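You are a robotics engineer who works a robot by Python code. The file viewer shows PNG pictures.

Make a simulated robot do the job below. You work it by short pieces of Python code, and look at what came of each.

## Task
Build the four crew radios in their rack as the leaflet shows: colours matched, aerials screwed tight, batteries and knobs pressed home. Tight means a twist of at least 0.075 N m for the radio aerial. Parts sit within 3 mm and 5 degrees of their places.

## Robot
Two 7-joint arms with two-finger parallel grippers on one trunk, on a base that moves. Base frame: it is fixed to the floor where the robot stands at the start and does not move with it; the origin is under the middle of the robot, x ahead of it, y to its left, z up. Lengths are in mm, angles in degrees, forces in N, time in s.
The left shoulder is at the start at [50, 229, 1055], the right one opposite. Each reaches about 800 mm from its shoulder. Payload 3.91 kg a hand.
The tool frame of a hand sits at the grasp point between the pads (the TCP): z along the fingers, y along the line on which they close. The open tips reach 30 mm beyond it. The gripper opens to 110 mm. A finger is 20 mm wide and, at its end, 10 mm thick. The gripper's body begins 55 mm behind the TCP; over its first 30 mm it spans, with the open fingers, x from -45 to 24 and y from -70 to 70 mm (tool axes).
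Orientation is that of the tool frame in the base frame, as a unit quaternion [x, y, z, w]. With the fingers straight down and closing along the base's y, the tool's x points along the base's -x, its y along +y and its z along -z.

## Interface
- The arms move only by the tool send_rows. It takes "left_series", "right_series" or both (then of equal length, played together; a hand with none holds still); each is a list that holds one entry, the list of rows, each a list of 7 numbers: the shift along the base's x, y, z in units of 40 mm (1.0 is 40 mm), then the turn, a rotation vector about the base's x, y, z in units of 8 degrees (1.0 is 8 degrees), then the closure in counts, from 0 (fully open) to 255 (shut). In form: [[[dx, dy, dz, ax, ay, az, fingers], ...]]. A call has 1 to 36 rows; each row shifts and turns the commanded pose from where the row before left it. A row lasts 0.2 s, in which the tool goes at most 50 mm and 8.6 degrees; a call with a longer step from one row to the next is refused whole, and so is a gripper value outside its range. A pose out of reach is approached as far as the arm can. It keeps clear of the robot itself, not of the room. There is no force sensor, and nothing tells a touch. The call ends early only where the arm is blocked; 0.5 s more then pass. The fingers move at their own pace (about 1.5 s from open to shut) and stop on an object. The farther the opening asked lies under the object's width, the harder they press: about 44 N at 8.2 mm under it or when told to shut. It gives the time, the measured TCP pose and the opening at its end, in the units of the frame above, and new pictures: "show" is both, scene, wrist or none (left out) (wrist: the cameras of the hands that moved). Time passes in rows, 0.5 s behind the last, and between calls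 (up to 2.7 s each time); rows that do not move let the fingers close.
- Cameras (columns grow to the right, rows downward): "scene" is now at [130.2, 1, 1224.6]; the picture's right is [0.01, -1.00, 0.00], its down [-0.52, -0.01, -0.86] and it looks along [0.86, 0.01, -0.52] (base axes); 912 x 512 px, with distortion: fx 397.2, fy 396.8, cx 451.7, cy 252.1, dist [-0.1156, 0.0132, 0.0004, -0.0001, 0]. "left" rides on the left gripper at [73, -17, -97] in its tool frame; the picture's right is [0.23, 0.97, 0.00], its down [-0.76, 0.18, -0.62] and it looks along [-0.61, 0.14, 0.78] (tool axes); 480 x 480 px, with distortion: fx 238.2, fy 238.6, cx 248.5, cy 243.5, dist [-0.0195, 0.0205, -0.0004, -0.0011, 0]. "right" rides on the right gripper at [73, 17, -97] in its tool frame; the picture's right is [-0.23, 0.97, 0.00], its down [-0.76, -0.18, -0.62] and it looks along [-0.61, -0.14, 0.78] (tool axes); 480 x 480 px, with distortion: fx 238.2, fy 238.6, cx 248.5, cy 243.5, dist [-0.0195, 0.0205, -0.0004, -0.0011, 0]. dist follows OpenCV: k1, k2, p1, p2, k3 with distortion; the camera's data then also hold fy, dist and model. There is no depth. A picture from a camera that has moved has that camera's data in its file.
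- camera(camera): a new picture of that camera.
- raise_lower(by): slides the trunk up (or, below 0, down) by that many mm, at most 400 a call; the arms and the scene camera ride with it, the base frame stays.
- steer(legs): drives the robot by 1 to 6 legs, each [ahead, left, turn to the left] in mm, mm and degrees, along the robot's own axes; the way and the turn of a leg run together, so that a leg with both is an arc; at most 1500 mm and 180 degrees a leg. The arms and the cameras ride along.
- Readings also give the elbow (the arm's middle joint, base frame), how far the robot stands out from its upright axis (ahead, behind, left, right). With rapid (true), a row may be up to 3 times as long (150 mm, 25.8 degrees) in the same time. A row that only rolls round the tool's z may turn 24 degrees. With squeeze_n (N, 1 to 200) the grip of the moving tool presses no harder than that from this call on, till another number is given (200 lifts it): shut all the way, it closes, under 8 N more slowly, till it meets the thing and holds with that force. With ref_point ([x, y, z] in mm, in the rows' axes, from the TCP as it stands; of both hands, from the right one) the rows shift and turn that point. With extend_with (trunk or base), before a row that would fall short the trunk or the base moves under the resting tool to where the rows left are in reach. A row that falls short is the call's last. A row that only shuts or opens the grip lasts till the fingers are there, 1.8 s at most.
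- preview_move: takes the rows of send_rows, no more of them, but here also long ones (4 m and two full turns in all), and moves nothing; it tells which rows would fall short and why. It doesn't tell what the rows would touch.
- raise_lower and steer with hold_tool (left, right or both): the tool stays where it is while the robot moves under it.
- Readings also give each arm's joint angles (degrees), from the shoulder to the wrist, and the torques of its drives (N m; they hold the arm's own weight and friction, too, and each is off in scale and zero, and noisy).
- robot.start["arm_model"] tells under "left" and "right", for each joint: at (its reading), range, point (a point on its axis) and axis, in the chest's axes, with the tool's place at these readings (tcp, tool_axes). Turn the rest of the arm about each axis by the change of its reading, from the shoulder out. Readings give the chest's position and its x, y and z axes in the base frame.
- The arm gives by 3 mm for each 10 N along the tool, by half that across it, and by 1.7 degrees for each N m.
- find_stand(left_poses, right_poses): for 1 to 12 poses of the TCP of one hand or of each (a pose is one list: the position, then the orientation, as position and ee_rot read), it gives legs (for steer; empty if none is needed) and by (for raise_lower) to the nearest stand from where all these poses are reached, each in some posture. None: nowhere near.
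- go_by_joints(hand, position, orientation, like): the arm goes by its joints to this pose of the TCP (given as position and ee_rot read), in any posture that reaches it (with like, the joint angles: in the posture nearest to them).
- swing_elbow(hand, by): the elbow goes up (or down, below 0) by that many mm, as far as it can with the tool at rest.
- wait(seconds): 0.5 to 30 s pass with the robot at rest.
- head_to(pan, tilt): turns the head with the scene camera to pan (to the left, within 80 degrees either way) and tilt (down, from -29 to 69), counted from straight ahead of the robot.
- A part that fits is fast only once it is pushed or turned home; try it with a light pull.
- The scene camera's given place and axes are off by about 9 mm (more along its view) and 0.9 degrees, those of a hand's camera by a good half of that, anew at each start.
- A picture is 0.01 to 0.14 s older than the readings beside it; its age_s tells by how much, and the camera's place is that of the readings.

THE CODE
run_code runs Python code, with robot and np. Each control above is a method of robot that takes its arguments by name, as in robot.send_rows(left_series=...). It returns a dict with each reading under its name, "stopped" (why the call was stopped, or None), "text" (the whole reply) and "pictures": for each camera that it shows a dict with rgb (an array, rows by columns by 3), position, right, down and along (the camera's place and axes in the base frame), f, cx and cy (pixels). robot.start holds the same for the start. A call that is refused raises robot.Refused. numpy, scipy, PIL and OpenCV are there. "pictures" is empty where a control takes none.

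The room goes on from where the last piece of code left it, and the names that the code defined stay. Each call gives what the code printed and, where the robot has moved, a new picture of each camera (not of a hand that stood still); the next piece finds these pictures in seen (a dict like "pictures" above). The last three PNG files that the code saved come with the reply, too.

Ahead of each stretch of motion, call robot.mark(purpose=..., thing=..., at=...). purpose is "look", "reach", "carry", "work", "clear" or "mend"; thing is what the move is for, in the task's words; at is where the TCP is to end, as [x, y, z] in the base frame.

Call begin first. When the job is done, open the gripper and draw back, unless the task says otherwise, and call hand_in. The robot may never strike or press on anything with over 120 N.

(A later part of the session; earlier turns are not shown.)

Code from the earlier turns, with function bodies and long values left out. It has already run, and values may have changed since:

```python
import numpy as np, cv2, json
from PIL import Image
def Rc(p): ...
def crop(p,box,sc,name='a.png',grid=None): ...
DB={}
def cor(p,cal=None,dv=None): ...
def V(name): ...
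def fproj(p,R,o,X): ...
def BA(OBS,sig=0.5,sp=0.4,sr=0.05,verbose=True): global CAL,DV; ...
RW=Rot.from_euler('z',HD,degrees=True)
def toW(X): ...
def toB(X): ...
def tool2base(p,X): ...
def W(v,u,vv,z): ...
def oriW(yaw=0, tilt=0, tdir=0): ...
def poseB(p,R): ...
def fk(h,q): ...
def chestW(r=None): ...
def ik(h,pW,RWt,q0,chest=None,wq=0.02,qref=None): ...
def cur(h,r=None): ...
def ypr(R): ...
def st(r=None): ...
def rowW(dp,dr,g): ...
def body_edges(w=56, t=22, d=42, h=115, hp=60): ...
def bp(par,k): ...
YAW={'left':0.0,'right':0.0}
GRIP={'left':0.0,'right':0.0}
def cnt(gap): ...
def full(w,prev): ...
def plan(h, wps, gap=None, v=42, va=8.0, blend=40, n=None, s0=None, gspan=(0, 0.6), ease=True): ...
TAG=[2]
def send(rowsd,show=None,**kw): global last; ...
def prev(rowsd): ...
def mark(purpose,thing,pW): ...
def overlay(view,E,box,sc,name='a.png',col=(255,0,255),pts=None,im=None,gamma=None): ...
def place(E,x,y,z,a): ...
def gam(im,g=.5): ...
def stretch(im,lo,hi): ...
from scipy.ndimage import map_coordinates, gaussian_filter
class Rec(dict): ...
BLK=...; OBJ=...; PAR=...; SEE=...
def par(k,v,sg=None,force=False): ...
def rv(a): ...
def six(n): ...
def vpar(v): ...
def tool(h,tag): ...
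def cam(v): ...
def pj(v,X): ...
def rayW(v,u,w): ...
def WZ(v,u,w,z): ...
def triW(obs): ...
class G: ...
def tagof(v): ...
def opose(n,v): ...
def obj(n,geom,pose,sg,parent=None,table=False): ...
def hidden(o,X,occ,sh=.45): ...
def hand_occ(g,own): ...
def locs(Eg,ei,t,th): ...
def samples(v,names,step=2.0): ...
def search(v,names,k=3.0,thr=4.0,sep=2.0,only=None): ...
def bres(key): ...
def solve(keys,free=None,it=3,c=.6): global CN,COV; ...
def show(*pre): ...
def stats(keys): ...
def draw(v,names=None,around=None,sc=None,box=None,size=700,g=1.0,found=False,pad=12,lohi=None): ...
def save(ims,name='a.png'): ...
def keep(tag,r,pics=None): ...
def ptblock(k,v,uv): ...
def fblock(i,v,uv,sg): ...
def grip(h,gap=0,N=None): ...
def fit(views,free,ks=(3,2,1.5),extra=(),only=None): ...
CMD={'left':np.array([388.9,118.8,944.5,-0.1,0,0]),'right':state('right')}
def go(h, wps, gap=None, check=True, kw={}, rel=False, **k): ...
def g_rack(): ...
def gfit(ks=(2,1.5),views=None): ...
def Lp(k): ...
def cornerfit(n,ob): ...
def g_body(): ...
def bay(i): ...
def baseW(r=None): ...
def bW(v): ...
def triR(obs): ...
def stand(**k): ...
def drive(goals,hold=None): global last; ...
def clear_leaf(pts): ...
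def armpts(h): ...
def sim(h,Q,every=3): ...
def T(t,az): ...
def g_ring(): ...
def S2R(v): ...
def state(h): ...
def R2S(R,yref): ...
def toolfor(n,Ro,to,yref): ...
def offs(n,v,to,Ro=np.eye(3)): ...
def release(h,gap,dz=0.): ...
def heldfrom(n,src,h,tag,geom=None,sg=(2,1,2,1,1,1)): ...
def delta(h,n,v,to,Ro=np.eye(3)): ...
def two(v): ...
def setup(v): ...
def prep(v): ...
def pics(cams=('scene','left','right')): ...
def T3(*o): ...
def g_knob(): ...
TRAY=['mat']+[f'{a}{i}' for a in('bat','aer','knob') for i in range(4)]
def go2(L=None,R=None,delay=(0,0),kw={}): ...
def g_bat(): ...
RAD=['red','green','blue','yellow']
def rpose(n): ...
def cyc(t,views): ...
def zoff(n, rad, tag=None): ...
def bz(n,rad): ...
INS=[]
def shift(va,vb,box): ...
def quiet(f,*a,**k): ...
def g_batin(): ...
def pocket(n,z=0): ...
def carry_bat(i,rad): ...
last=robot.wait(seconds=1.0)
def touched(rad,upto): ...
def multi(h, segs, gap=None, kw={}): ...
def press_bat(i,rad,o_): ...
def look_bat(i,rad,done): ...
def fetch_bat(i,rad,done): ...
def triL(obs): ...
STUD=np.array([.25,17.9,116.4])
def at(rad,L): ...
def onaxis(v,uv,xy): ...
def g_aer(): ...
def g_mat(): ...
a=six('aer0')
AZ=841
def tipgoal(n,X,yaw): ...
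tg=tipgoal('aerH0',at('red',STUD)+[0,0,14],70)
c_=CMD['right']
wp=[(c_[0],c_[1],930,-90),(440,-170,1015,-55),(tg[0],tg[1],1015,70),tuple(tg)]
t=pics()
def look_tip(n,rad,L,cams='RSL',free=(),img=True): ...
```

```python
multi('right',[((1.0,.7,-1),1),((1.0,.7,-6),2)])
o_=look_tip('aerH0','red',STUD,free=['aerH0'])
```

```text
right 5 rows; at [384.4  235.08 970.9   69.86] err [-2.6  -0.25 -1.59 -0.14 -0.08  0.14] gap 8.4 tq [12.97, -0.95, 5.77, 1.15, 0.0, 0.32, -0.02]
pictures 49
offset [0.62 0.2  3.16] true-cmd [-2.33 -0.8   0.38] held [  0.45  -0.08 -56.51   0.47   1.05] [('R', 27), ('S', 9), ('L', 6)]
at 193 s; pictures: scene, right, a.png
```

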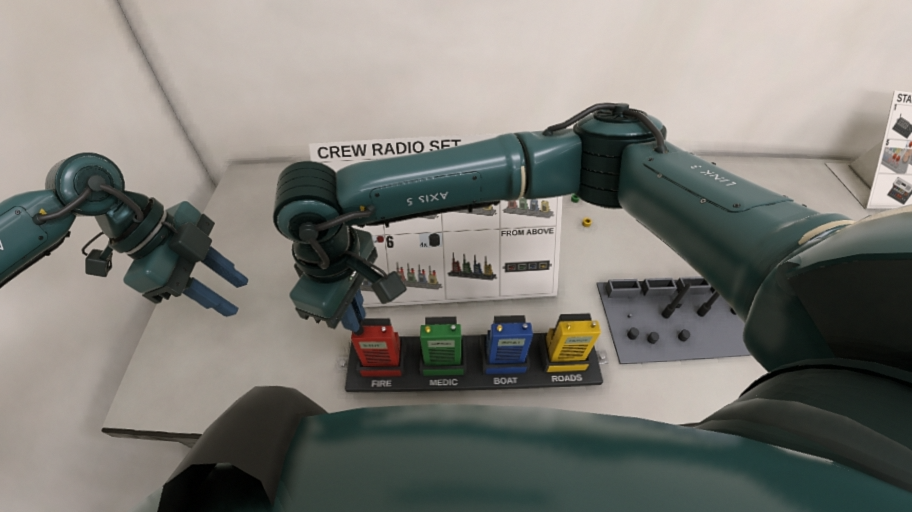

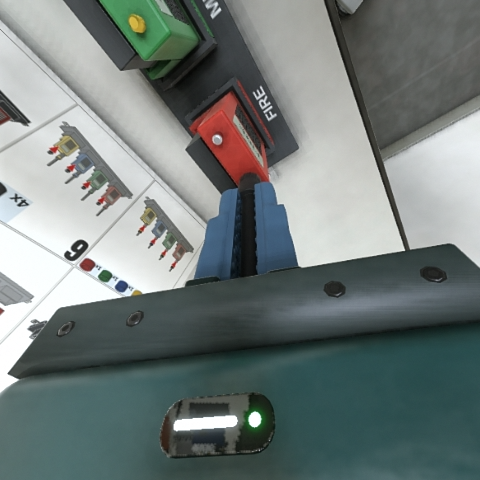

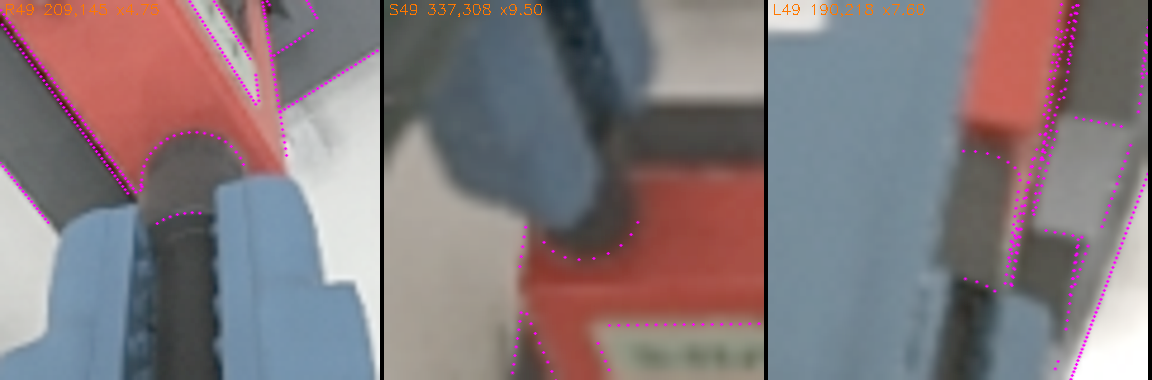

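```python
def roll(h,deg,step=20,g=None,pre=None,kw={}):
    # deg<0: clockwise seen from above; pure roll about the upright tool axis
    n=int(np.ceil(abs(deg)/step)); g=GRIP[h] if g is None else g
    rows=(pre or [])+[[0,0,0,0,0,deg/n/8,g]]*n
    ok=send({h:rows},**kw); CMD[h][3]+=deg; YAW[h]=CMD[h][3]
    for r_ in (pre or []): CMD[h][:3]+=RW.inv().apply(np.array(r_[:3])*40)
    print('roll',deg,'at',state(h)[:4],'err',state(h)-CMD[h],'gap',last[h+'_finger_gap'],'q7',last[h+'_joint angles'][6],'tq7',last[h+'_joint torques'][6],[last[k] for k in last if 'allow' in k]); return ok
mark('work','aerial of the red radio',CMD['right']-[0,0,3,0,0,0])
multi('right',[((0,0,-2.5),1.3)]); o_=look_tip('aerH0','red',STUD,free=['aerH0'],img=False)
roll('right',-160,step=16); o_=look_tip('aerH0','red',STUD,free=['aerH0'])
```

```text
right 2 rows; at [384.2  235.44 970.7   69.86] err [-2.8   0.11  0.71 -0.14  0.03  0.11] gap 8.4 tq [11.55, -0.64, 4.7, 0.54, -0.06, 0.05, -0.1]
pictures 50
offset [0.6  0.27 3.1 ] true-cmd [-2.29 -0.39  2.39] held [  0.44   0.02 -56.4    0.41   1.03] [('R', 27), ('S', 9), ('L', 7)]
roll -160 at [383.79 235.88 970.7  -89.94] err [-3.21  0.55  0.71  0.06 -0.12  0.3 ] gap 8.4 q7 4.9 tq7 -0.02 [[180.0, -180.0]]
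pictures 51
offset [0.53 0.34 1.95] true-cmd [-3.07  0.06  0.51] held [  0.03   0.31 -55.79   0.36   0.34] [('R', 30), ('L', 6)]
at 195 s; pictures: scene, right, a.png
```

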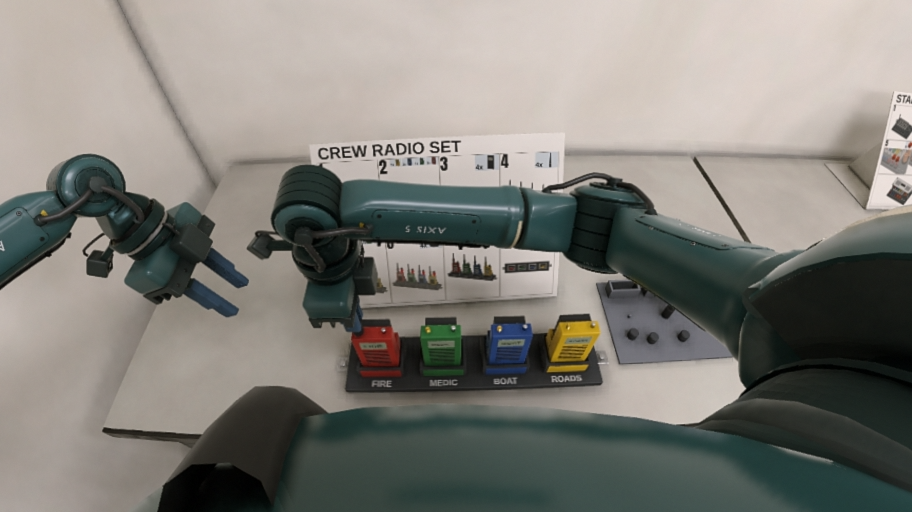

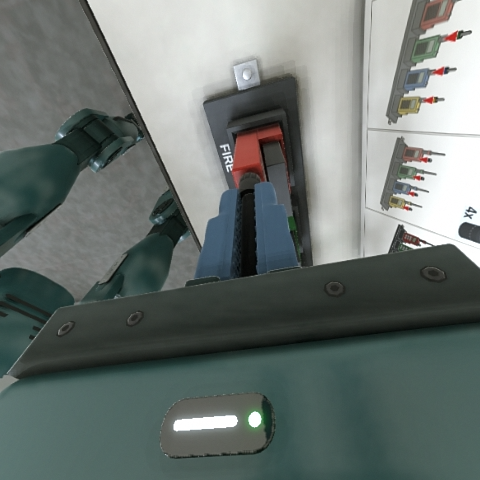

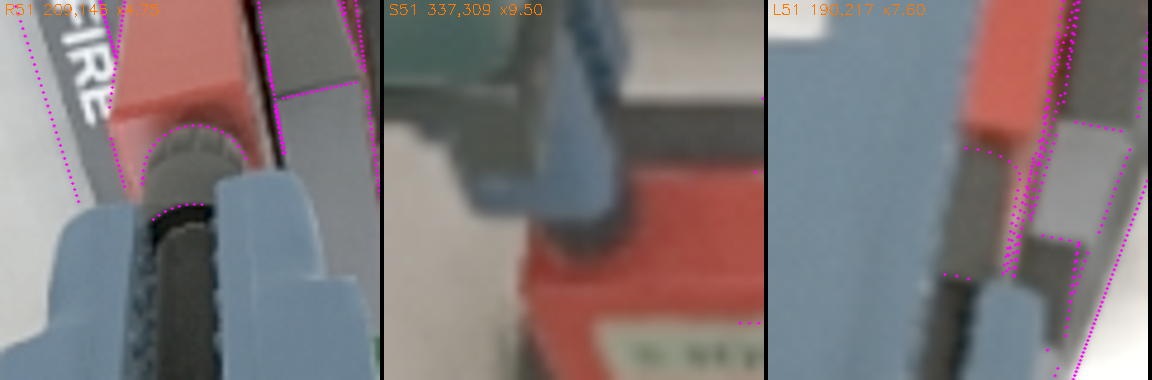

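```python
def down(h,dz): return [rowW([0,0,-dz],[0,0,0],GRIP[h])]
roll('right',-160,step=16,pre=down('right',.8)); o_=look_tip('aerH0','red',STUD,free=['aerH0'])
```

```text
roll -160 at [ 384.17  234.73  970.2  -250.22] err [-2.83 -0.59  1.01 -0.22 -0.1   0.06] gap 8.4 q7 162.5 tq7 -0.04 [[20.0, -340.0]]
pictures 52
offset [0.63 0.04 1.7 ] true-cmd [-2.38 -0.35  2.33] held [  0.61  -0.21 -56.95   0.21   0.12] [('R', 29), ('L', 4)]
at 198 s; pictures: scene, right, a.png
```

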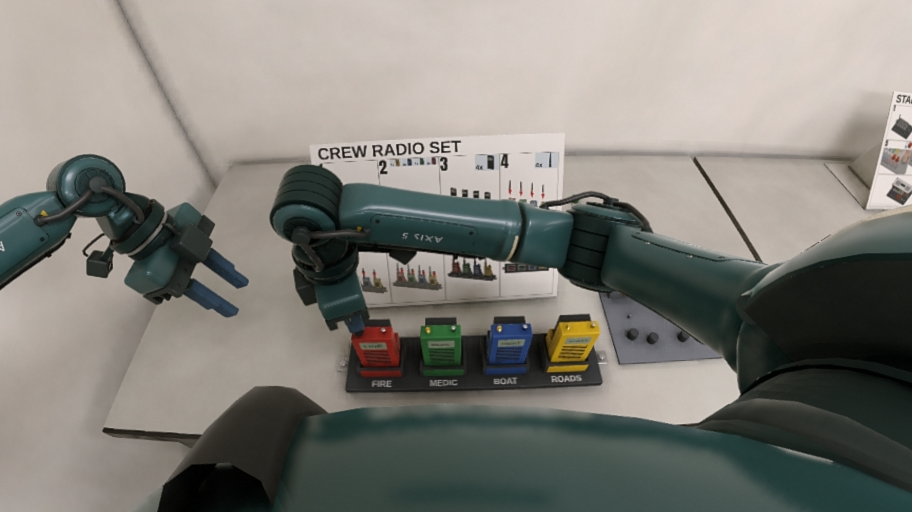

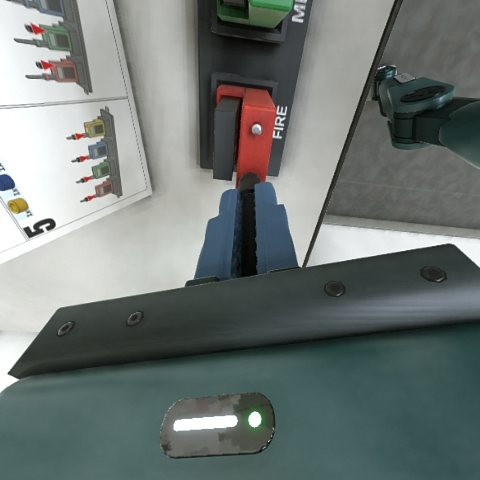

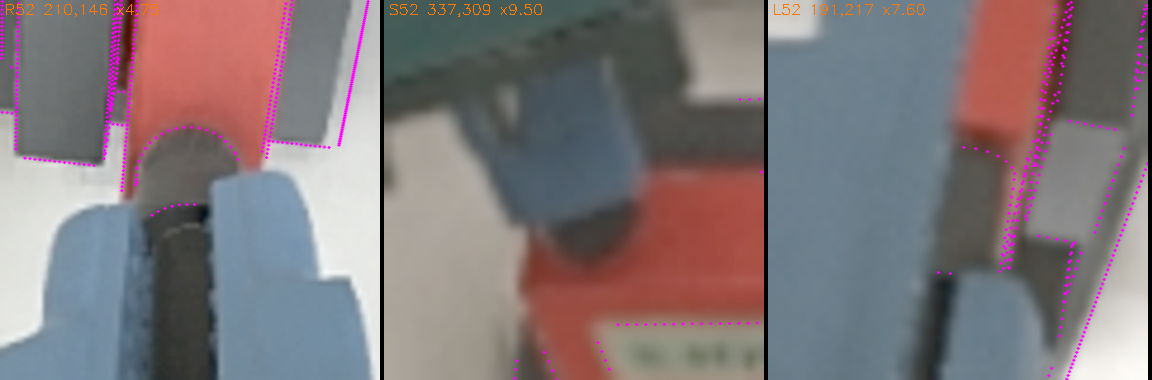

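```python
def regrip(h,back,N,up=1.8):
    roll(h,back,step=23.5,g=cnt(21),pre=[rowW([0,0,up],[0,0,0],cnt(21)),[0,0,0,0,0,0,cnt(21)]])
    grip(h,0,N)
regrip('right',325,20)
o_=look_tip('aerH0','red',STUD,free=['aerH0'],img=False)
roll('right',-160,step=16,pre=down('right',1.2)); o_=look_tip('aerH0','red',STUD,free=['aerH0'])
```

```text
roll 325 at [383.14 235.41 970.8   74.97] err [-3.87  0.08 -0.19 -0.03  0.03  0.11] gap 20.5 q7 -151.3 tq7 -0.1 [[340.0, -20.0]]
right gap 8.7 [383.14 235.41 970.7   74.72  -0.08   0.14]
pictures 53
offset [0.39 0.29 2.32] true-cmd [-3.   -0.87  1.07] held [  1.17   0.06 -56.95   0.71   1.33] [('R', 30), ('S', 11), ('L', 5)]
roll -160 at [382.53 236.2  969.7  -85.27] err [-4.48  0.88 -0.09 -0.27 -0.31  0.15] gap 8.7 q7 6.6 tq7 0.0 [[180.0, -180.0]]
pictures 54
offset [ 0.28 -0.39 -1.21] true-cmd [-3.42  0.31 -0.04] held [  1.32   0.22 -58.12   0.53   1.25] [('R', 30), ('L', 5)]
at 205 s; pictures: scene, right, a.png
```

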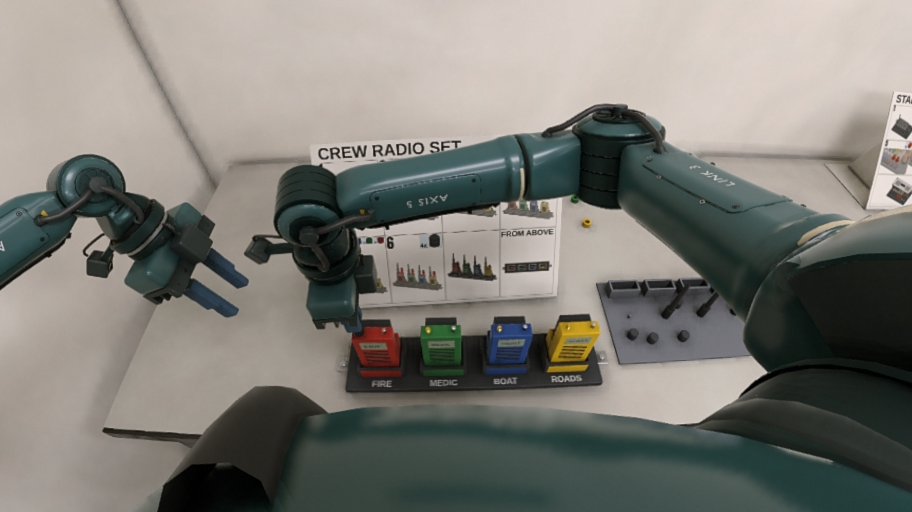

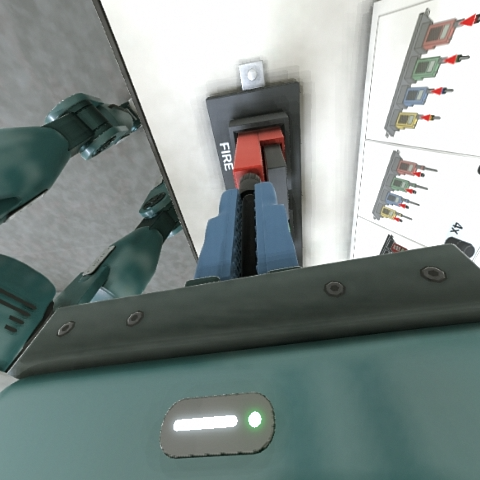

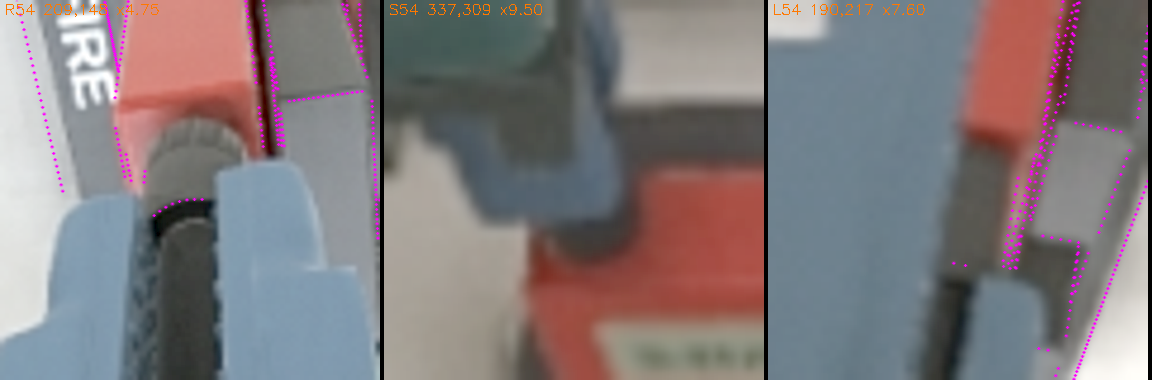

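```python
def tq(h='right',n=4):
    global last
    out=[last[h+'_joint torques'][6]]
    for _ in range(n):
        last=robot.wait(seconds=.5); out.append(last[h+'_joint torques'][6])
    print('tq7',out,np.mean(out).round(3)); return np.mean(out)
tq()
save([gam(crop(DB[f'L{k}'],(208,228,232,262),10,None),.6) for k in(49,51,52,53,54)])
for k in range(49,55):
    im=DB[f'L{k}']['rgb'].astype(float); red=im[...,0]-im[...,1]
    print(k,np.round(red[230:242,218:221].mean(1)).astype(int))
```

```text
tq7 [0.0, -0.05, -0.06, -0.07, -0.05] -0.046
49 [114 114 110  96  73  52  36  23  12   7   4   3]
50 [100  98  92  77  57  40  27  17   8   4   2   2]
51 [111 109 102  84  62  42  27  16   9   5   3   5]
52 [99 98 91 76 57 38 23 12  5  3  3  3]
53 [100  98  92  77  58  40  24  12   5   3   2   3]
54 [102 101  97  86  67  45  26  13   6   4   4   3]
at 207 s; pictures: scene, a.png
```

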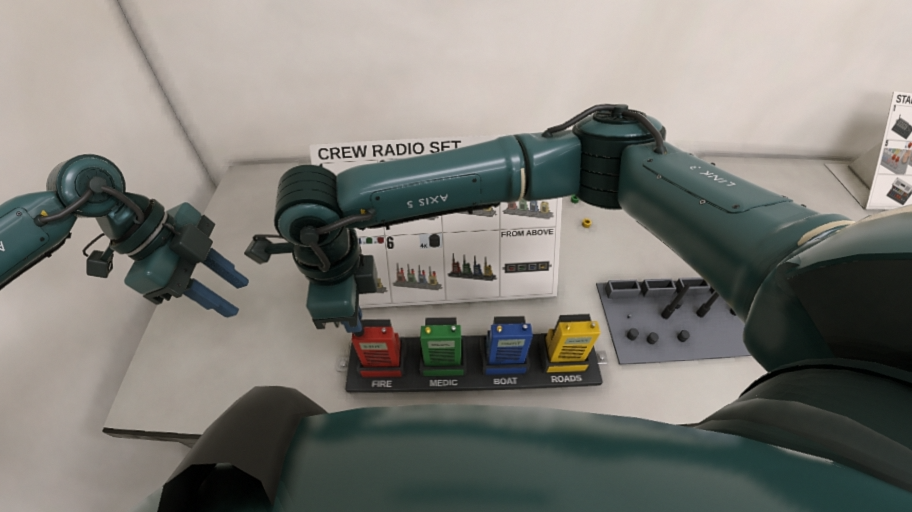

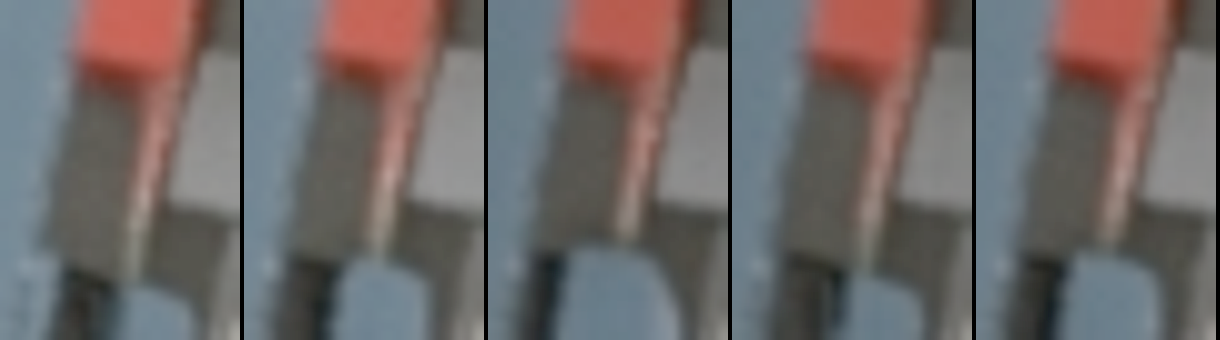

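```python
roll('right',-162,step=16.2,pre=down('right',.5)); o_=look_tip('aerH0','red',STUD,free=['aerH0'],img=False); tq(n=2)
save([gam(crop(DB[f'L{k}'],(208,228,232,262),10,None),.6) for k in(52,TAG[0])]+[gam(crop(DB[f'R{k}'],(230,160,270,200),8.5,None),.5) for k in(52,TAG[0])])
```

```text
roll -162 at [ 385.23  234.48  970.5  -247.33] err [-1.78 -0.84  1.21 -0.33 -0.19  0.13] gap 8.7 q7 160.7 tq7 -0.01 [[20.0, -340.0]]
pictures 55
offset [ 0.91 -0.07  0.82] true-cmd [-2.41 -0.62  1.7 ] held [  1.1   -0.11 -57.16   0.22   0.73] [('R', 30), ('L', 2)]
tq7 [-0.01, -0.06, -0.05] -0.04
at 211 s; pictures: scene, right, a.png
```

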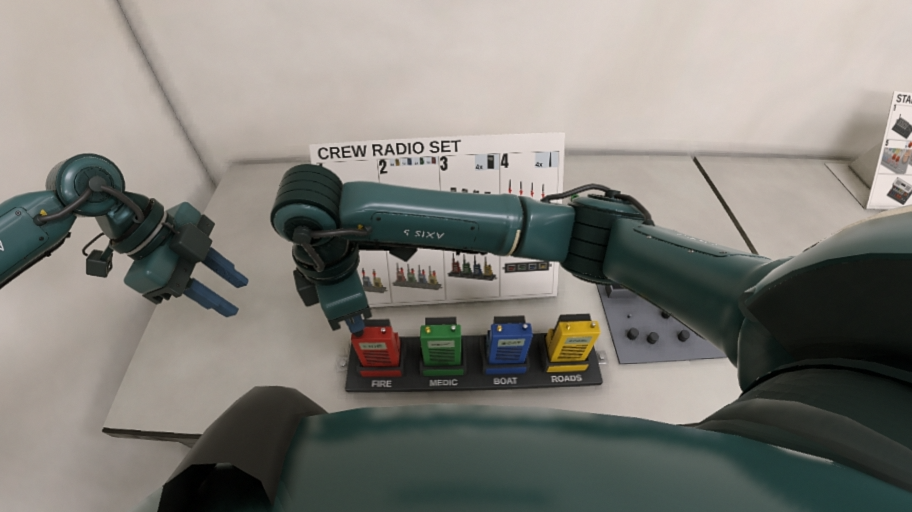

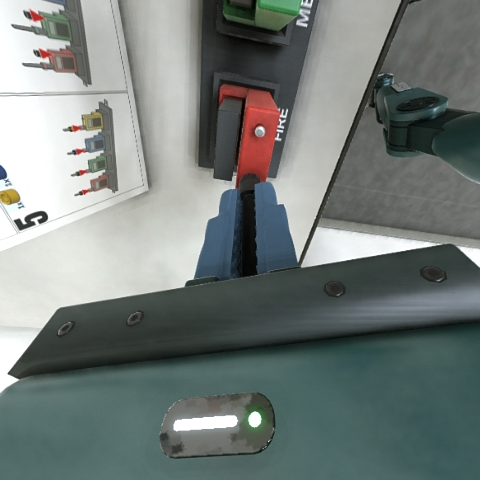

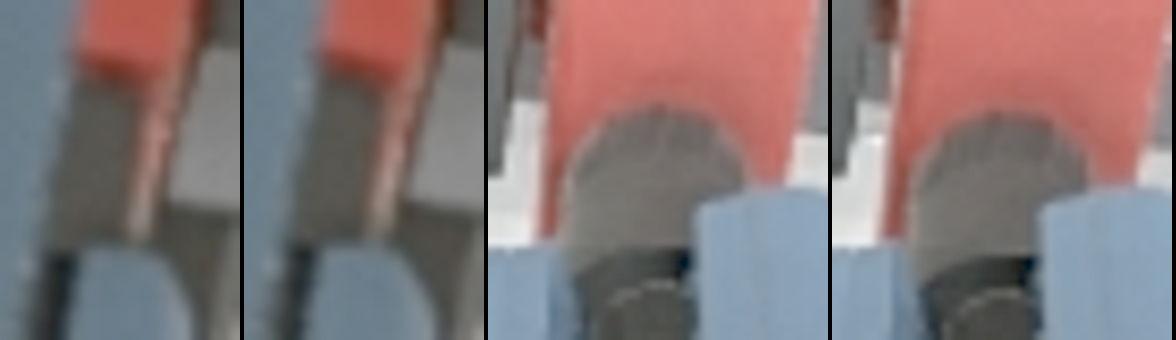

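```python
regrip('right',322,20,up=1.2)
roll('right',-160,step=16,pre=down('right',1.0)); o_=look_tip('aerH0','red',STUD,free=['aerH0'],img=False); print(six('red'))
roll('right',-162,step=16.2); o_=look_tip('aerH0','red',STUD,free=['aerH0'],img=False); print(six('red')); tq(n=2)
save([gam(crop(DB[f'L{k}'],(208,228,232,262),10,None),.6) for k in(55,TAG[0])]+[gam(crop(DB[f'R{k}'],(230,160,270,200),8.5,None),.5) for k in(55,TAG[0])])
```

```text
roll 322 at [385.57 234.12 970.7   74.94] err [-1.44 -1.21  0.21 -0.06 -0.11  0.03] gap 20.8 q7 -151.4 tq7 -0.1 [[340.0, -20.0]]
right gap 8.6 [384.93 234.07 970.6   74.94  -0.11   0.03]
roll -160 at [384.24 236.57 969.1  -85.37] err [-2.77  1.24 -0.39 -0.37 -0.72  0.09] gap 8.6 q7 6.7 tq7 -0.01 [[180.0, -180.0]]
pictures 56
offset [ 0.54 -0.09 -0.01] true-cmd [-3.03  0.12  0.22] held [  1.4   -0.05 -56.68  -0.01  -0.23] [('R', 9), ('L', 2)]
[383.78 217.88 796.47   0.5   -0.27  -0.16]
roll -162 at [ 384.94  236.55  968.6  -247.17] err [-2.06  1.22 -0.89 -0.17 -0.16 -0.03] gap 8.6 q7 160.4 tq7 -0.08 [[20.0, -340.0]]
pictures 57
offset [ 0.71  0.53 -0.79] true-cmd [-2.09  0.26  0.59] held [  1.61  -0.26 -57.66  -0.32   0.28] [('R', 10)]
[383.51 218.48 796.83  -0.06  -0.11  -0.84]
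tq7 [-0.08, -0.06, -0.05] -0.063
at 223 s; pictures: scene, a.png
```

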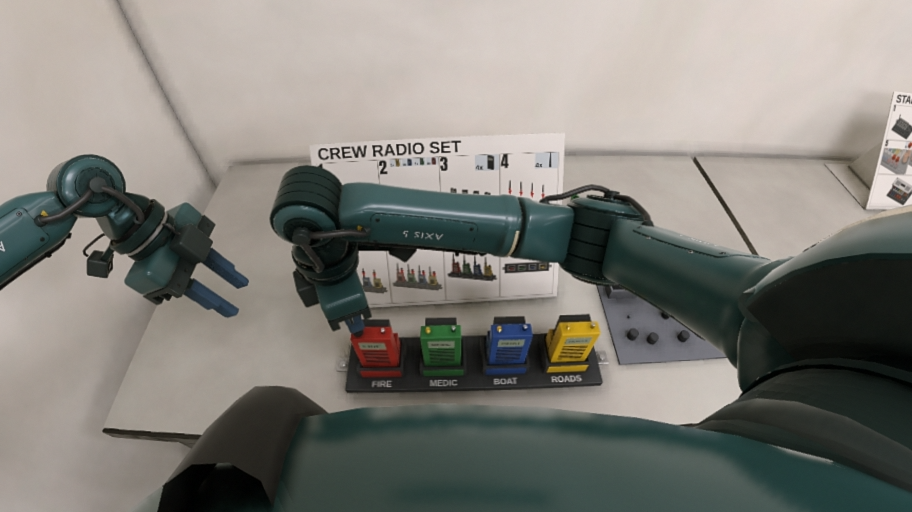

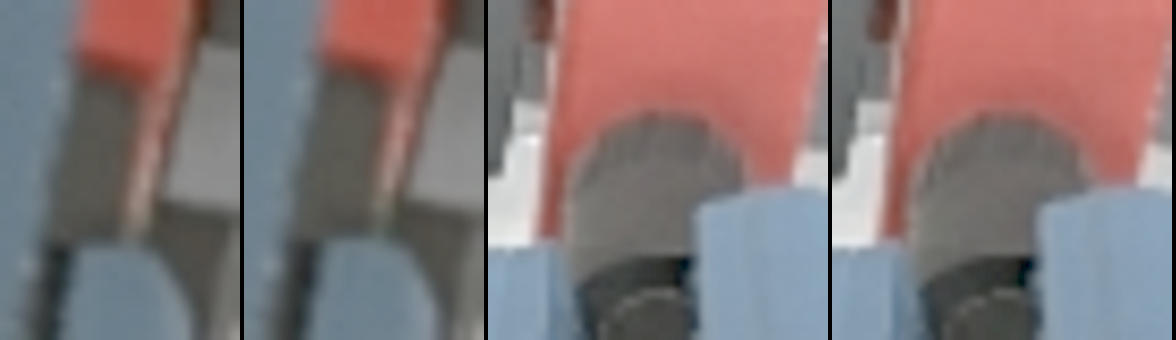

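```python
def knurl(k,xy=(0.8,0),zb=-57):
    v=f'R{k}'; R_,t_=tool('right',k); R_=R_@np.diag([-1.,1,-1]); th=np.radians(np.linspace(180-80,180+80,161)); zz=np.linspace(0,24,49)
    X=np.stack(np.broadcast_arrays(xy[0]+7.7*np.cos(th)[None],xy[1]+7.7*np.sin(th)[None],zb+zz[:,None]),-1).reshape(-1,3)@R_.T+t_
    u=pj(v,X); g=DB[v]['rgb'].astype(float).mean(2); return map_coordinates(g,[u[:,1],u[:,0]],order=3).reshape(49,161)
ims=[]
for k in(47,49,51,52,53,54,55,56,57):
    a=knurl(k); a=a-gaussian_filter(a,(2,10)); im=np.clip(128+a*22,0,255).astype(np.uint8); im=cv2.resize(im,None,fx=2.6,fy=2.6); im=np.dstack([im]*3); cv2.putText(im,str(k),(2,120),0,.6,(255,0,0),2); ims.append(im)
Image.fromarray(np.vstack([np.hstack(ims[i:i+3]) for i in(0,3,6)])).save('a.png')
```

```text
at 223 s; pictures: a.png
```

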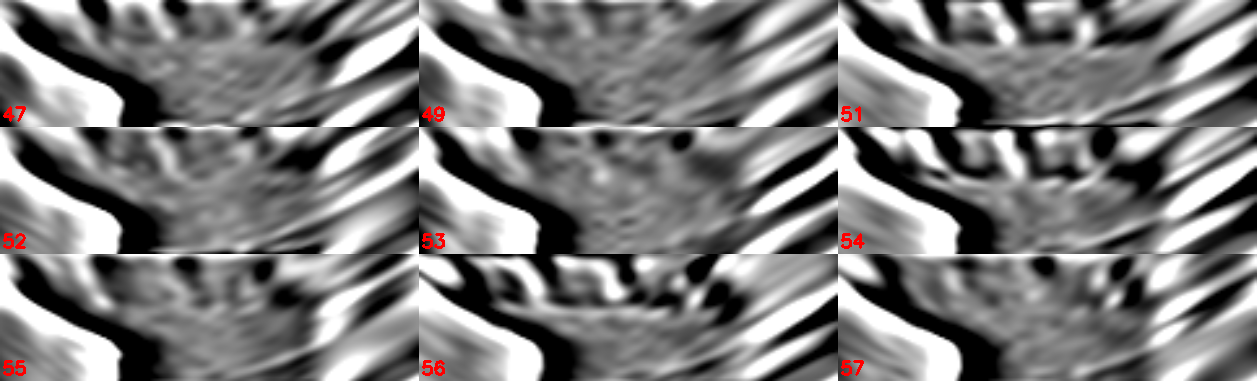

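```python
def aer_height(k,rad,cams='RL',z0=2.,g=None):
    obj('tR',g_body,np.r_[bay(rad)[:2],796.2,0,0,0],[.8,.8,.5,.6,.6,1]); obj('tB',g_bat,[20.7,0,3.6,0,0,0],[.2,.2,.2,.1,.1,.2],parent='tR')
    obj('tA',g or g_aer,[.25,17.9,116.4+z0,0,0,0],[.12,.12,5,.3,.3,1e-3],parent='tR')
    vs=[c+str(k) for c in cams]; old={v:(SEE.get(v),{kk:BLK.pop(kk) for kk in list(BLK) if kk[0]==v}) for v in vs}
    ns=['rack']+[r_ for r_ in RAD if r_!=rad]+[x for x in INS if OBJ[x]['parent']!=rad]+['tR','tB','tA']
    quiet(fit,{v:ns for v in vs},['tR','tB','tA'],ks=(2.5,1.5,1.2))
    z=PAR['tA.z']-116.4; sd=np.sqrt(COV[CN['tA.z'],CN['tA.z']]); rp=six('tR')
    for v in vs:
        [BLK.pop(kk) for kk in list(BLK) if kk[0]==v]; SEE.pop(v)
    return round(z,2),round(sd,2),rp
for k in range(49,58): print(k,aer_height(k,'red','R'),aer_height(k,'red','L')[:2])
save([gam(crop(DB[f'R{k}'],(228,162,272,202),10,None),.6) for k in(51,54,56)])
```

```text
49 (np.float64(5.66), np.float64(0.69), array([383.32, 217.8 , 796.4 ,   0.4 ,   0.25,   0.21])) (np.float64(2.7), np.float64(0.49))
50 (np.float64(5.45), np.float64(0.66), array([383.26, 217.73, 796.25,   0.29,   0.26,   0.13])) (np.float64(2.63), np.float64(0.47))
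51 (np.float64(2.86), np.float64(0.96), array([383.6 , 217.76, 796.4 ,  -0.18,   0.23,  -0.89])) (np.float64(2.56), np.float64(0.46))
52 (np.float64(1.76), np.float64(0.8), array([383.19, 217.53, 796.35,  -0.1 ,   0.25,  -0.08])) (np.float64(2.01), np.float64(0.51))
53 (np.float64(4.76), np.float64(0.66), array([383.27, 217.59, 796.13,   0.08,   0.14,   0.23])) (np.float64(1.88), np.float64(0.48))
54 (np.float64(2.25), np.float64(0.93), array([383.57, 217.76, 796.25,   0.03,   0.09,  -0.59])) (np.float64(1.97), np.float64(0.48))
55 (np.float64(1.01), np.float64(0.71), array([383.04, 217.3 , 796.47,  -0.34,   0.09,  -0.08])) (np.float64(1.09), np.float64(0.6))
56 (np.float64(1.63), np.float64(0.94), array([383.44, 217.91, 796.63,   0.17,   0.12,  -0.65])) (np.float64(1.24), np.float64(0.49))
57 (np.float64(0.2), np.float64(0.67), array([383.39, 218.21, 796.27,  -0.34,  -0.04,  -0.78])) (np.float64(0.78), np.float64(0.54))
at 223 s; pictures: a.png
```

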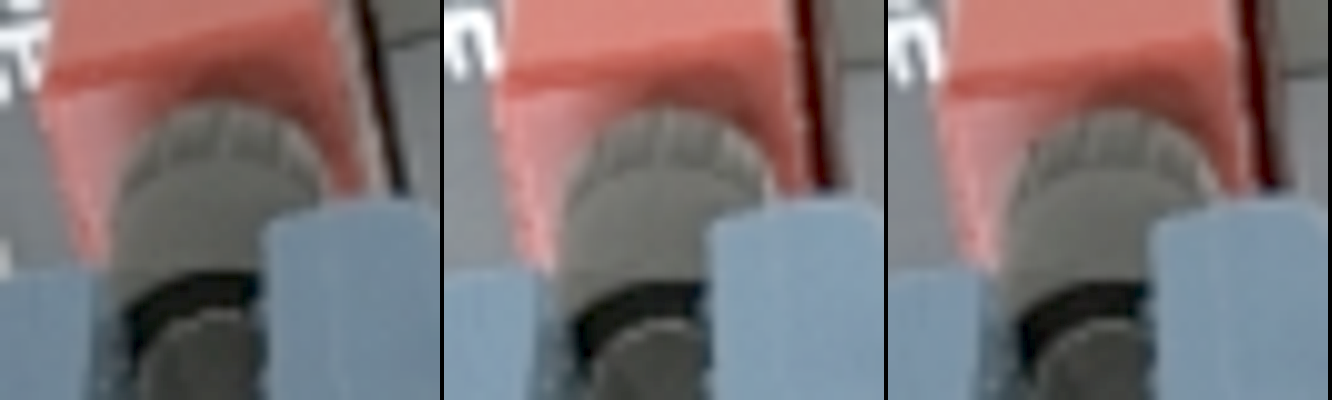

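```python
def knurls(ks,name='a.png',xy=(0.8,0),zb=-57,cols=3):
    ims=[]
    for k in ks:
        a=knurl(k,xy,zb)[:30]; a=a-gaussian_filter(a,(2,10)); im=np.clip(128+a*22,0,255).astype(np.uint8); im=cv2.resize(im,None,fx=2.6,fy=2.6); im=np.dstack([im]*3); cv2.putText(im,str(k),(2,72),0,.6,(255,0,0),2); ims.append(im)
    Image.fromarray(np.vstack(ims)).save(name)
regrip('right',328,20,up=.3); k0=pics(('right','left'))
roll('right',-165,step=16.5,pre=down('right',.6)); k1=pics(('right','left'))
roll('right',-165,step=16.5); k2=pics(('right','left'))
for k in(k0,k1,k2): print(k,aer_height(k,'red','R',.5),aer_height(k,'red','L',.5)[:2])
knurls([57,k0,k1,k2])
```

```text
roll 328 at [383.47 234.76 968.9   80.85] err [-3.54 -0.57 -0.89 -0.15 -0.11  0.04] gap 20.3 q7 -157.2 tq7 -0.07 [[350.0, -10.0]]
right gap 8.6 [383.47 234.76 968.8   80.85  -0.11   0.04]
pictures 58
roll -165 at [383.48 235.18 969.9  -84.25] err [-3.52 -0.15  0.71 -0.25 -0.15  0.2 ] gap 8.6 q7 5.6 tq7 0.08 [[180.0, -180.0]]
pictures 59
roll -165 at [ 383.7   235.39  969.8  -248.98] err [-3.3   0.06  0.61  0.02 -0.1  -0.35] gap 8.7 q7 162.3 tq7 0.07 [[20.0, -340.0]]
pictures 60
58 (np.float64(2.65), np.float64(0.68), array([383.05, 218.73, 796.16,   0.07,   0.31,  -0.83])) (np.float64(0.53), np.float64(0.47))
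59 (np.float64(0.5), np.float64(0.92), array([383.6 , 218.6 , 796.55,   0.2 ,  -0.22,  -1.23])) (np.float64(0.03), np.float64(0.55))
60 (np.float64(-0.18), np.float64(0.75), array([383.38, 218.12, 796.58,   0.02,   0.03,  -1.24])) (np.float64(0.36), np.float64(0.51))
at 233 s; pictures: scene, a.png
```

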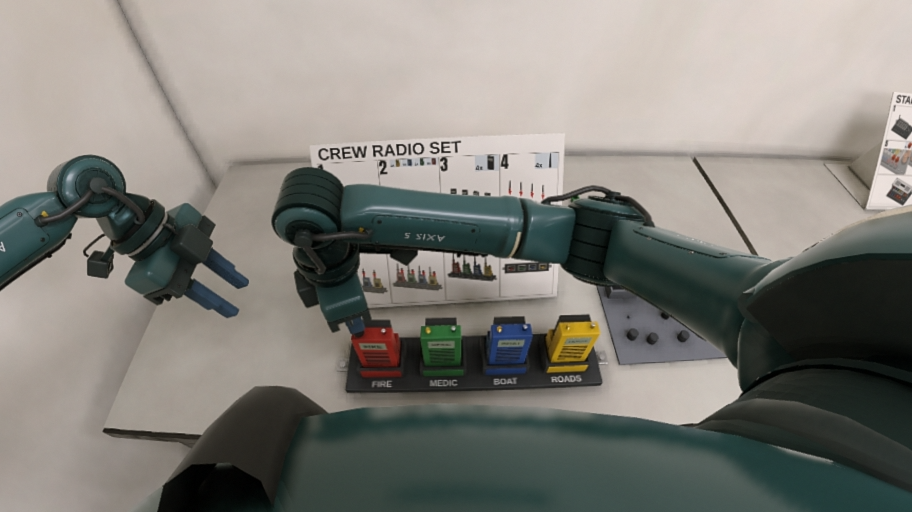

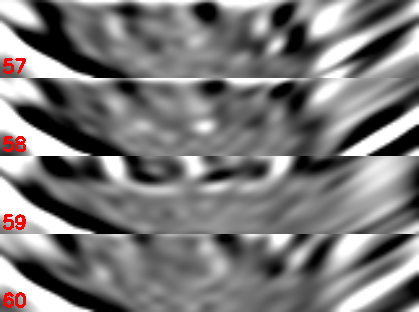

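```python
roll('right',-9,step=4.5,pre=[[0,0,0,0,0,0,255]]*2,kw=dict(squeeze_n=28)); tq(n=3)
```

```text
roll -9 at [ 384.06  235.59  968.8  -257.89] err [-2.94  0.26 -0.39  0.11 -0.16 -0.04] gap 8.5 q7 170.3 tq7 0.1 [[10.0, -350.0]]
tq7 [0.1, 0.06, 0.06, 0.05] 0.068
at 236 s; pictures: scene, right
```

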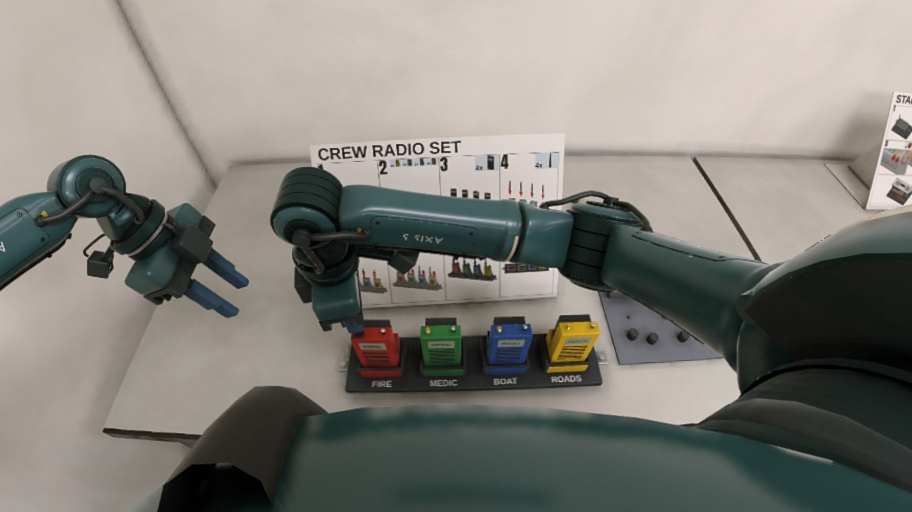

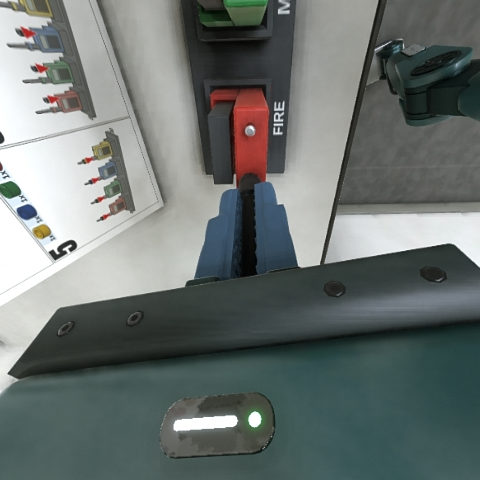

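```python
def fetch_aer(i,rad,done,ff=(2.5,-.3)):
    c_=CMD['right'].copy(); a=six(f'aer{i}'); G_=np.array([a[0]+ff[0],a[1]+ff[1],AZ+.5,-90,0,0])
    mark('clear',f'aerial of the {done} radio',c_+[0,-40,60,0,0,0]); release('right',32)
    obj('ae_'+done,g_aer,[.25,17.9,116.4,0,0,0],[.2,.2,1.5,.3,.3,1e-3],parent=done); INS.append('ae_'+done)
    mark('reach',f'aerial for the {rad} radio',G_)
    wps=[(c_[0],c_[1],1062,c_[3],0,0),(c_[0]+15,c_[1]-70,1062,c_[3]+(-90-c_[3])*.1),(G_[0],G_[1],965,-90),(G_[0],G_[1],880,-90)]
    rows1,Q1=plan('right',wps,s0=c_,blend=[18,40,35],v=36,gap=34)
    rows2,Q2=plan('right',[G_],s0=Q1[-1],v=13,ease=False)
    for j,r_ in enumerate(rows2): r_[6]=cnt(34-10*(j+1)/len(rows2))
    tx=prev({'right':rows1+rows2})[0]; assert 'every row' in tx,tx
    send({'right':rows1+rows2}); CMD['right']=G_.copy(); YAW['right']=-90; e_=state('right')[:3]-np.r_[a[:2],AZ]; print('at aerial, off by',e_,len(rows1+rows2))
    return e_
def grip_aer(i):
    grip('right',0,26); t=pics(('right','scene'))
    quiet(fit,{f'R{t}':TRAY+['rack']},[f'aer{i}'],ks=(3,2,1.5))
    heldfrom(f'aerH{i}',f'aer{i}','right',t,sg=(.6,.4,.6,.7,1,1e-3)); TRAY.remove(f'aer{i}'); print(six(f'aerH{i}'))
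e_=fetch_aer(1,'green','red')
if np.abs(e_[:2]).max()<2.5: grip_aer(1)
```

```text
at aerial, off by [-0.23  0.36 -1.  ] 31
right gap 13.6 [ 469.42 -295.44  840.5   -90.19   -0.06    0.15]
pictures 61
[  0.09  -0.21 -56.93  -0.07  -0.06  90.14]
at 245 s; pictures: scene, right
```

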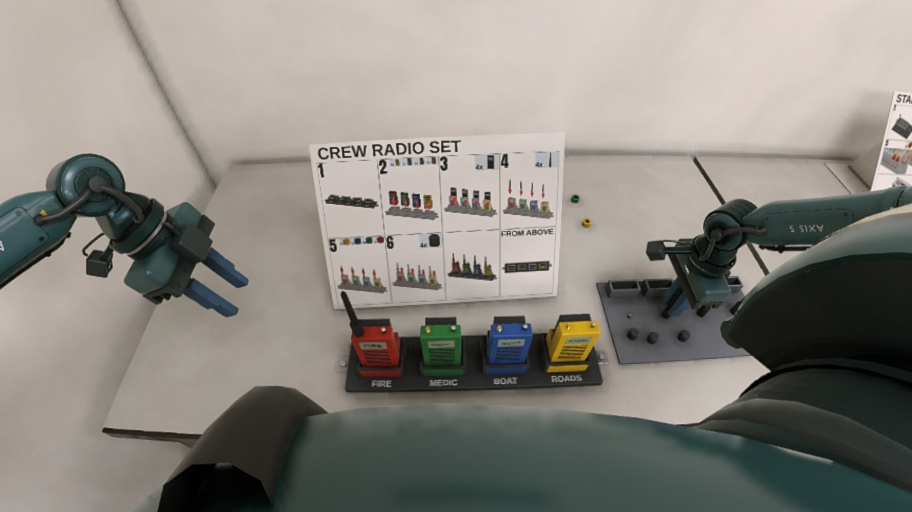

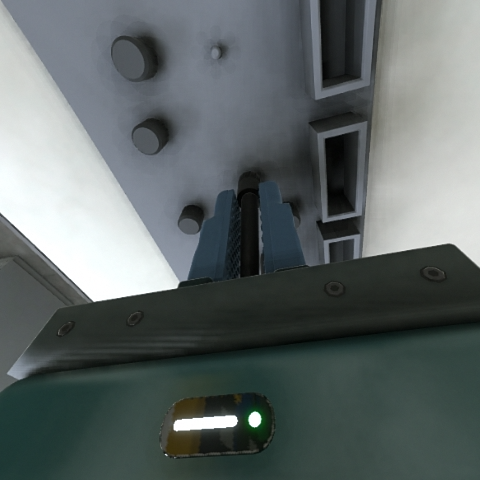

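```python
mark('mend','aerial for the green radio',CMD['right']+[0,0,2.5,0,0,0])
send({'right':[[0,0,0,0,0,0,cnt(18)],rowW([0,0,2.5],[0,0,0],cnt(18))]}); CMD['right'][2]+=2.5
TRAY.append('aer1'); grip_aer(1); AZ=843
```

```text
right gap 8.4 [ 470.29 -296.81  843.4   -90.19   -0.06    0.15]
pictures 62
[ -0.06  -0.3  -59.56  -0.08  -0.05  90.16]
at 246 s; pictures: scene, right
```

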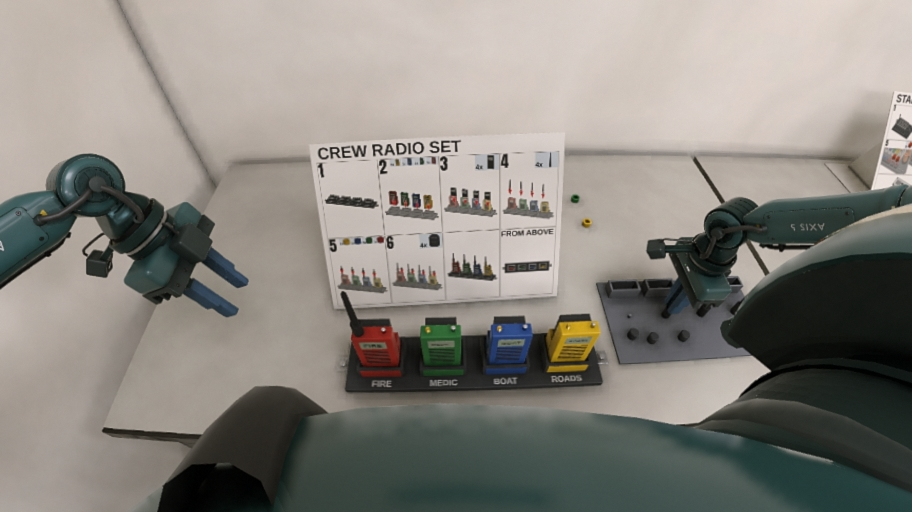

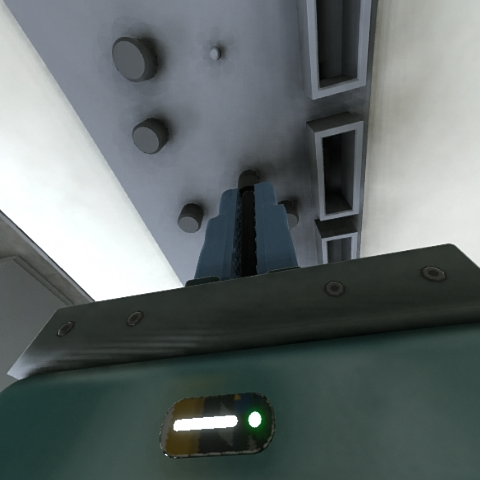

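```python
def carry_aer(i,rad,ff,yaw=78):
    n=f'aerH{i}'; tg=tipgoal(n,at(rad,STUD)+[ff[0],ff[1],12.5],yaw); c_=CMD['right']
    mark('carry',f'aerial for the {rad} radio',tg-[0,0,9,0,0,0])
    rows1,Q1=plan('right',[(c_[0],c_[1],935,-90),(c_[0]*.7+tg[0]*.3,c_[1]+60,1018,-90+(yaw+90)*.3),(tg[0],tg[1],1018,yaw),tuple(tg+[0,0,8,0,0,0])],s0=c_,blend=[40,50,14],v=36)
    rows2,Q2=plan('right',[tg],s0=Q1[-1],v=4,ease=False)
    tx=prev({'right':rows1+rows2})[0]; assert 'every row' in tx,tx
    send({'right':rows1+rows2}); CMD['right']=tg.copy(); YAW['right']=yaw; print('err',state('right')-tg,last['right_joint angles'],[last[k] for k in last if 'allow' in k])
touched('red',62); carry_aer(1,'green',(2,-.8))
o_=look_tip('aerH1','green',STUD,free=['red','ae_red','aerH1'])
```

```text
err [-2.27 -0.41 -1.33  0.06 -0.22  0.07] [61.9, 34.2, -78.6, 114.7, -112.8, 95.0, -159.2] [[340.0, -10.0]]
pictures 63
offset [-0.53 -1.24 11.9 ] true-cmd [-2.4  -0.23 -0.59] held [ -0.25  -0.31 -59.49   0.31   1.3 ] [('R', 29), ('S', 3)]
at 253 s; pictures: scene, right, a.png
```

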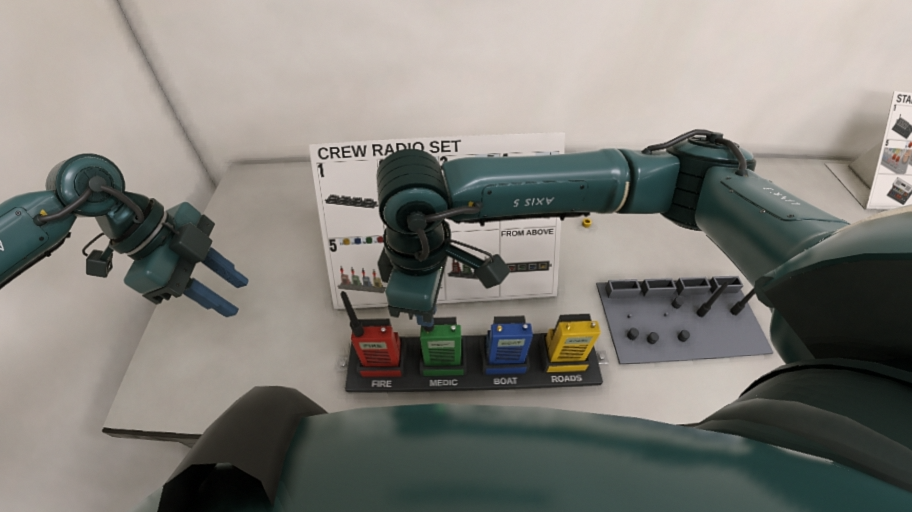

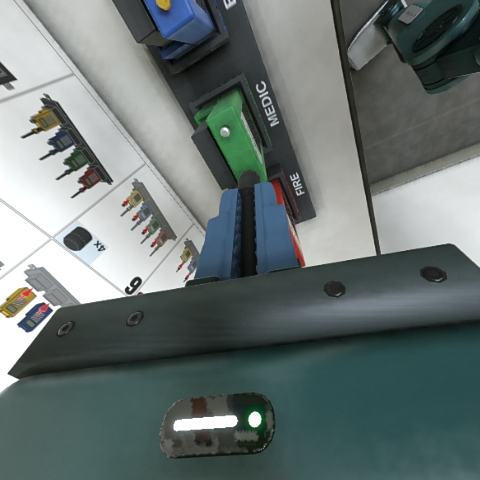

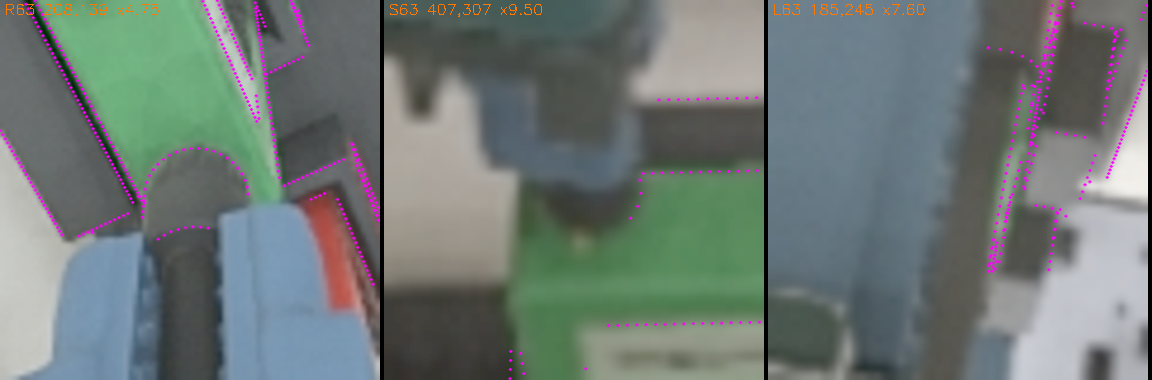

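```python
def seat_aer(i,rad,o_,bias=(.4,.2)):
    cx,cy=-(o_[0]-bias[0]),-(o_[1]-bias[1]); dz=o_[2]-3.0+1.5
    multi('right',[((cx,cy,-2),1),((cx,cy,-dz),2.2)])
    return look_tip(f'aerH{i}',rad,STUD,cams='RS',free=[f'aerH{i}'],img=False)
o_=seat_aer(1,'green',o_)
```

```text
right 7 rows; at [384.43 137.16 974.6   77.95] err [-3.02 -0.59  0.27 -0.05 -0.22  0.07] gap 8.4 tq [11.01, 0.05, 5.45, 1.5, -0.02, 0.0, -0.08]
pictures 64
offset [0.82 0.08 3.31] true-cmd [-2.46 -0.74  1.32] held [ -0.29  -0.32 -59.38   0.36   1.2 ] [('R', 29), ('S', 4)]
at 254 s; pictures: scene, right
```

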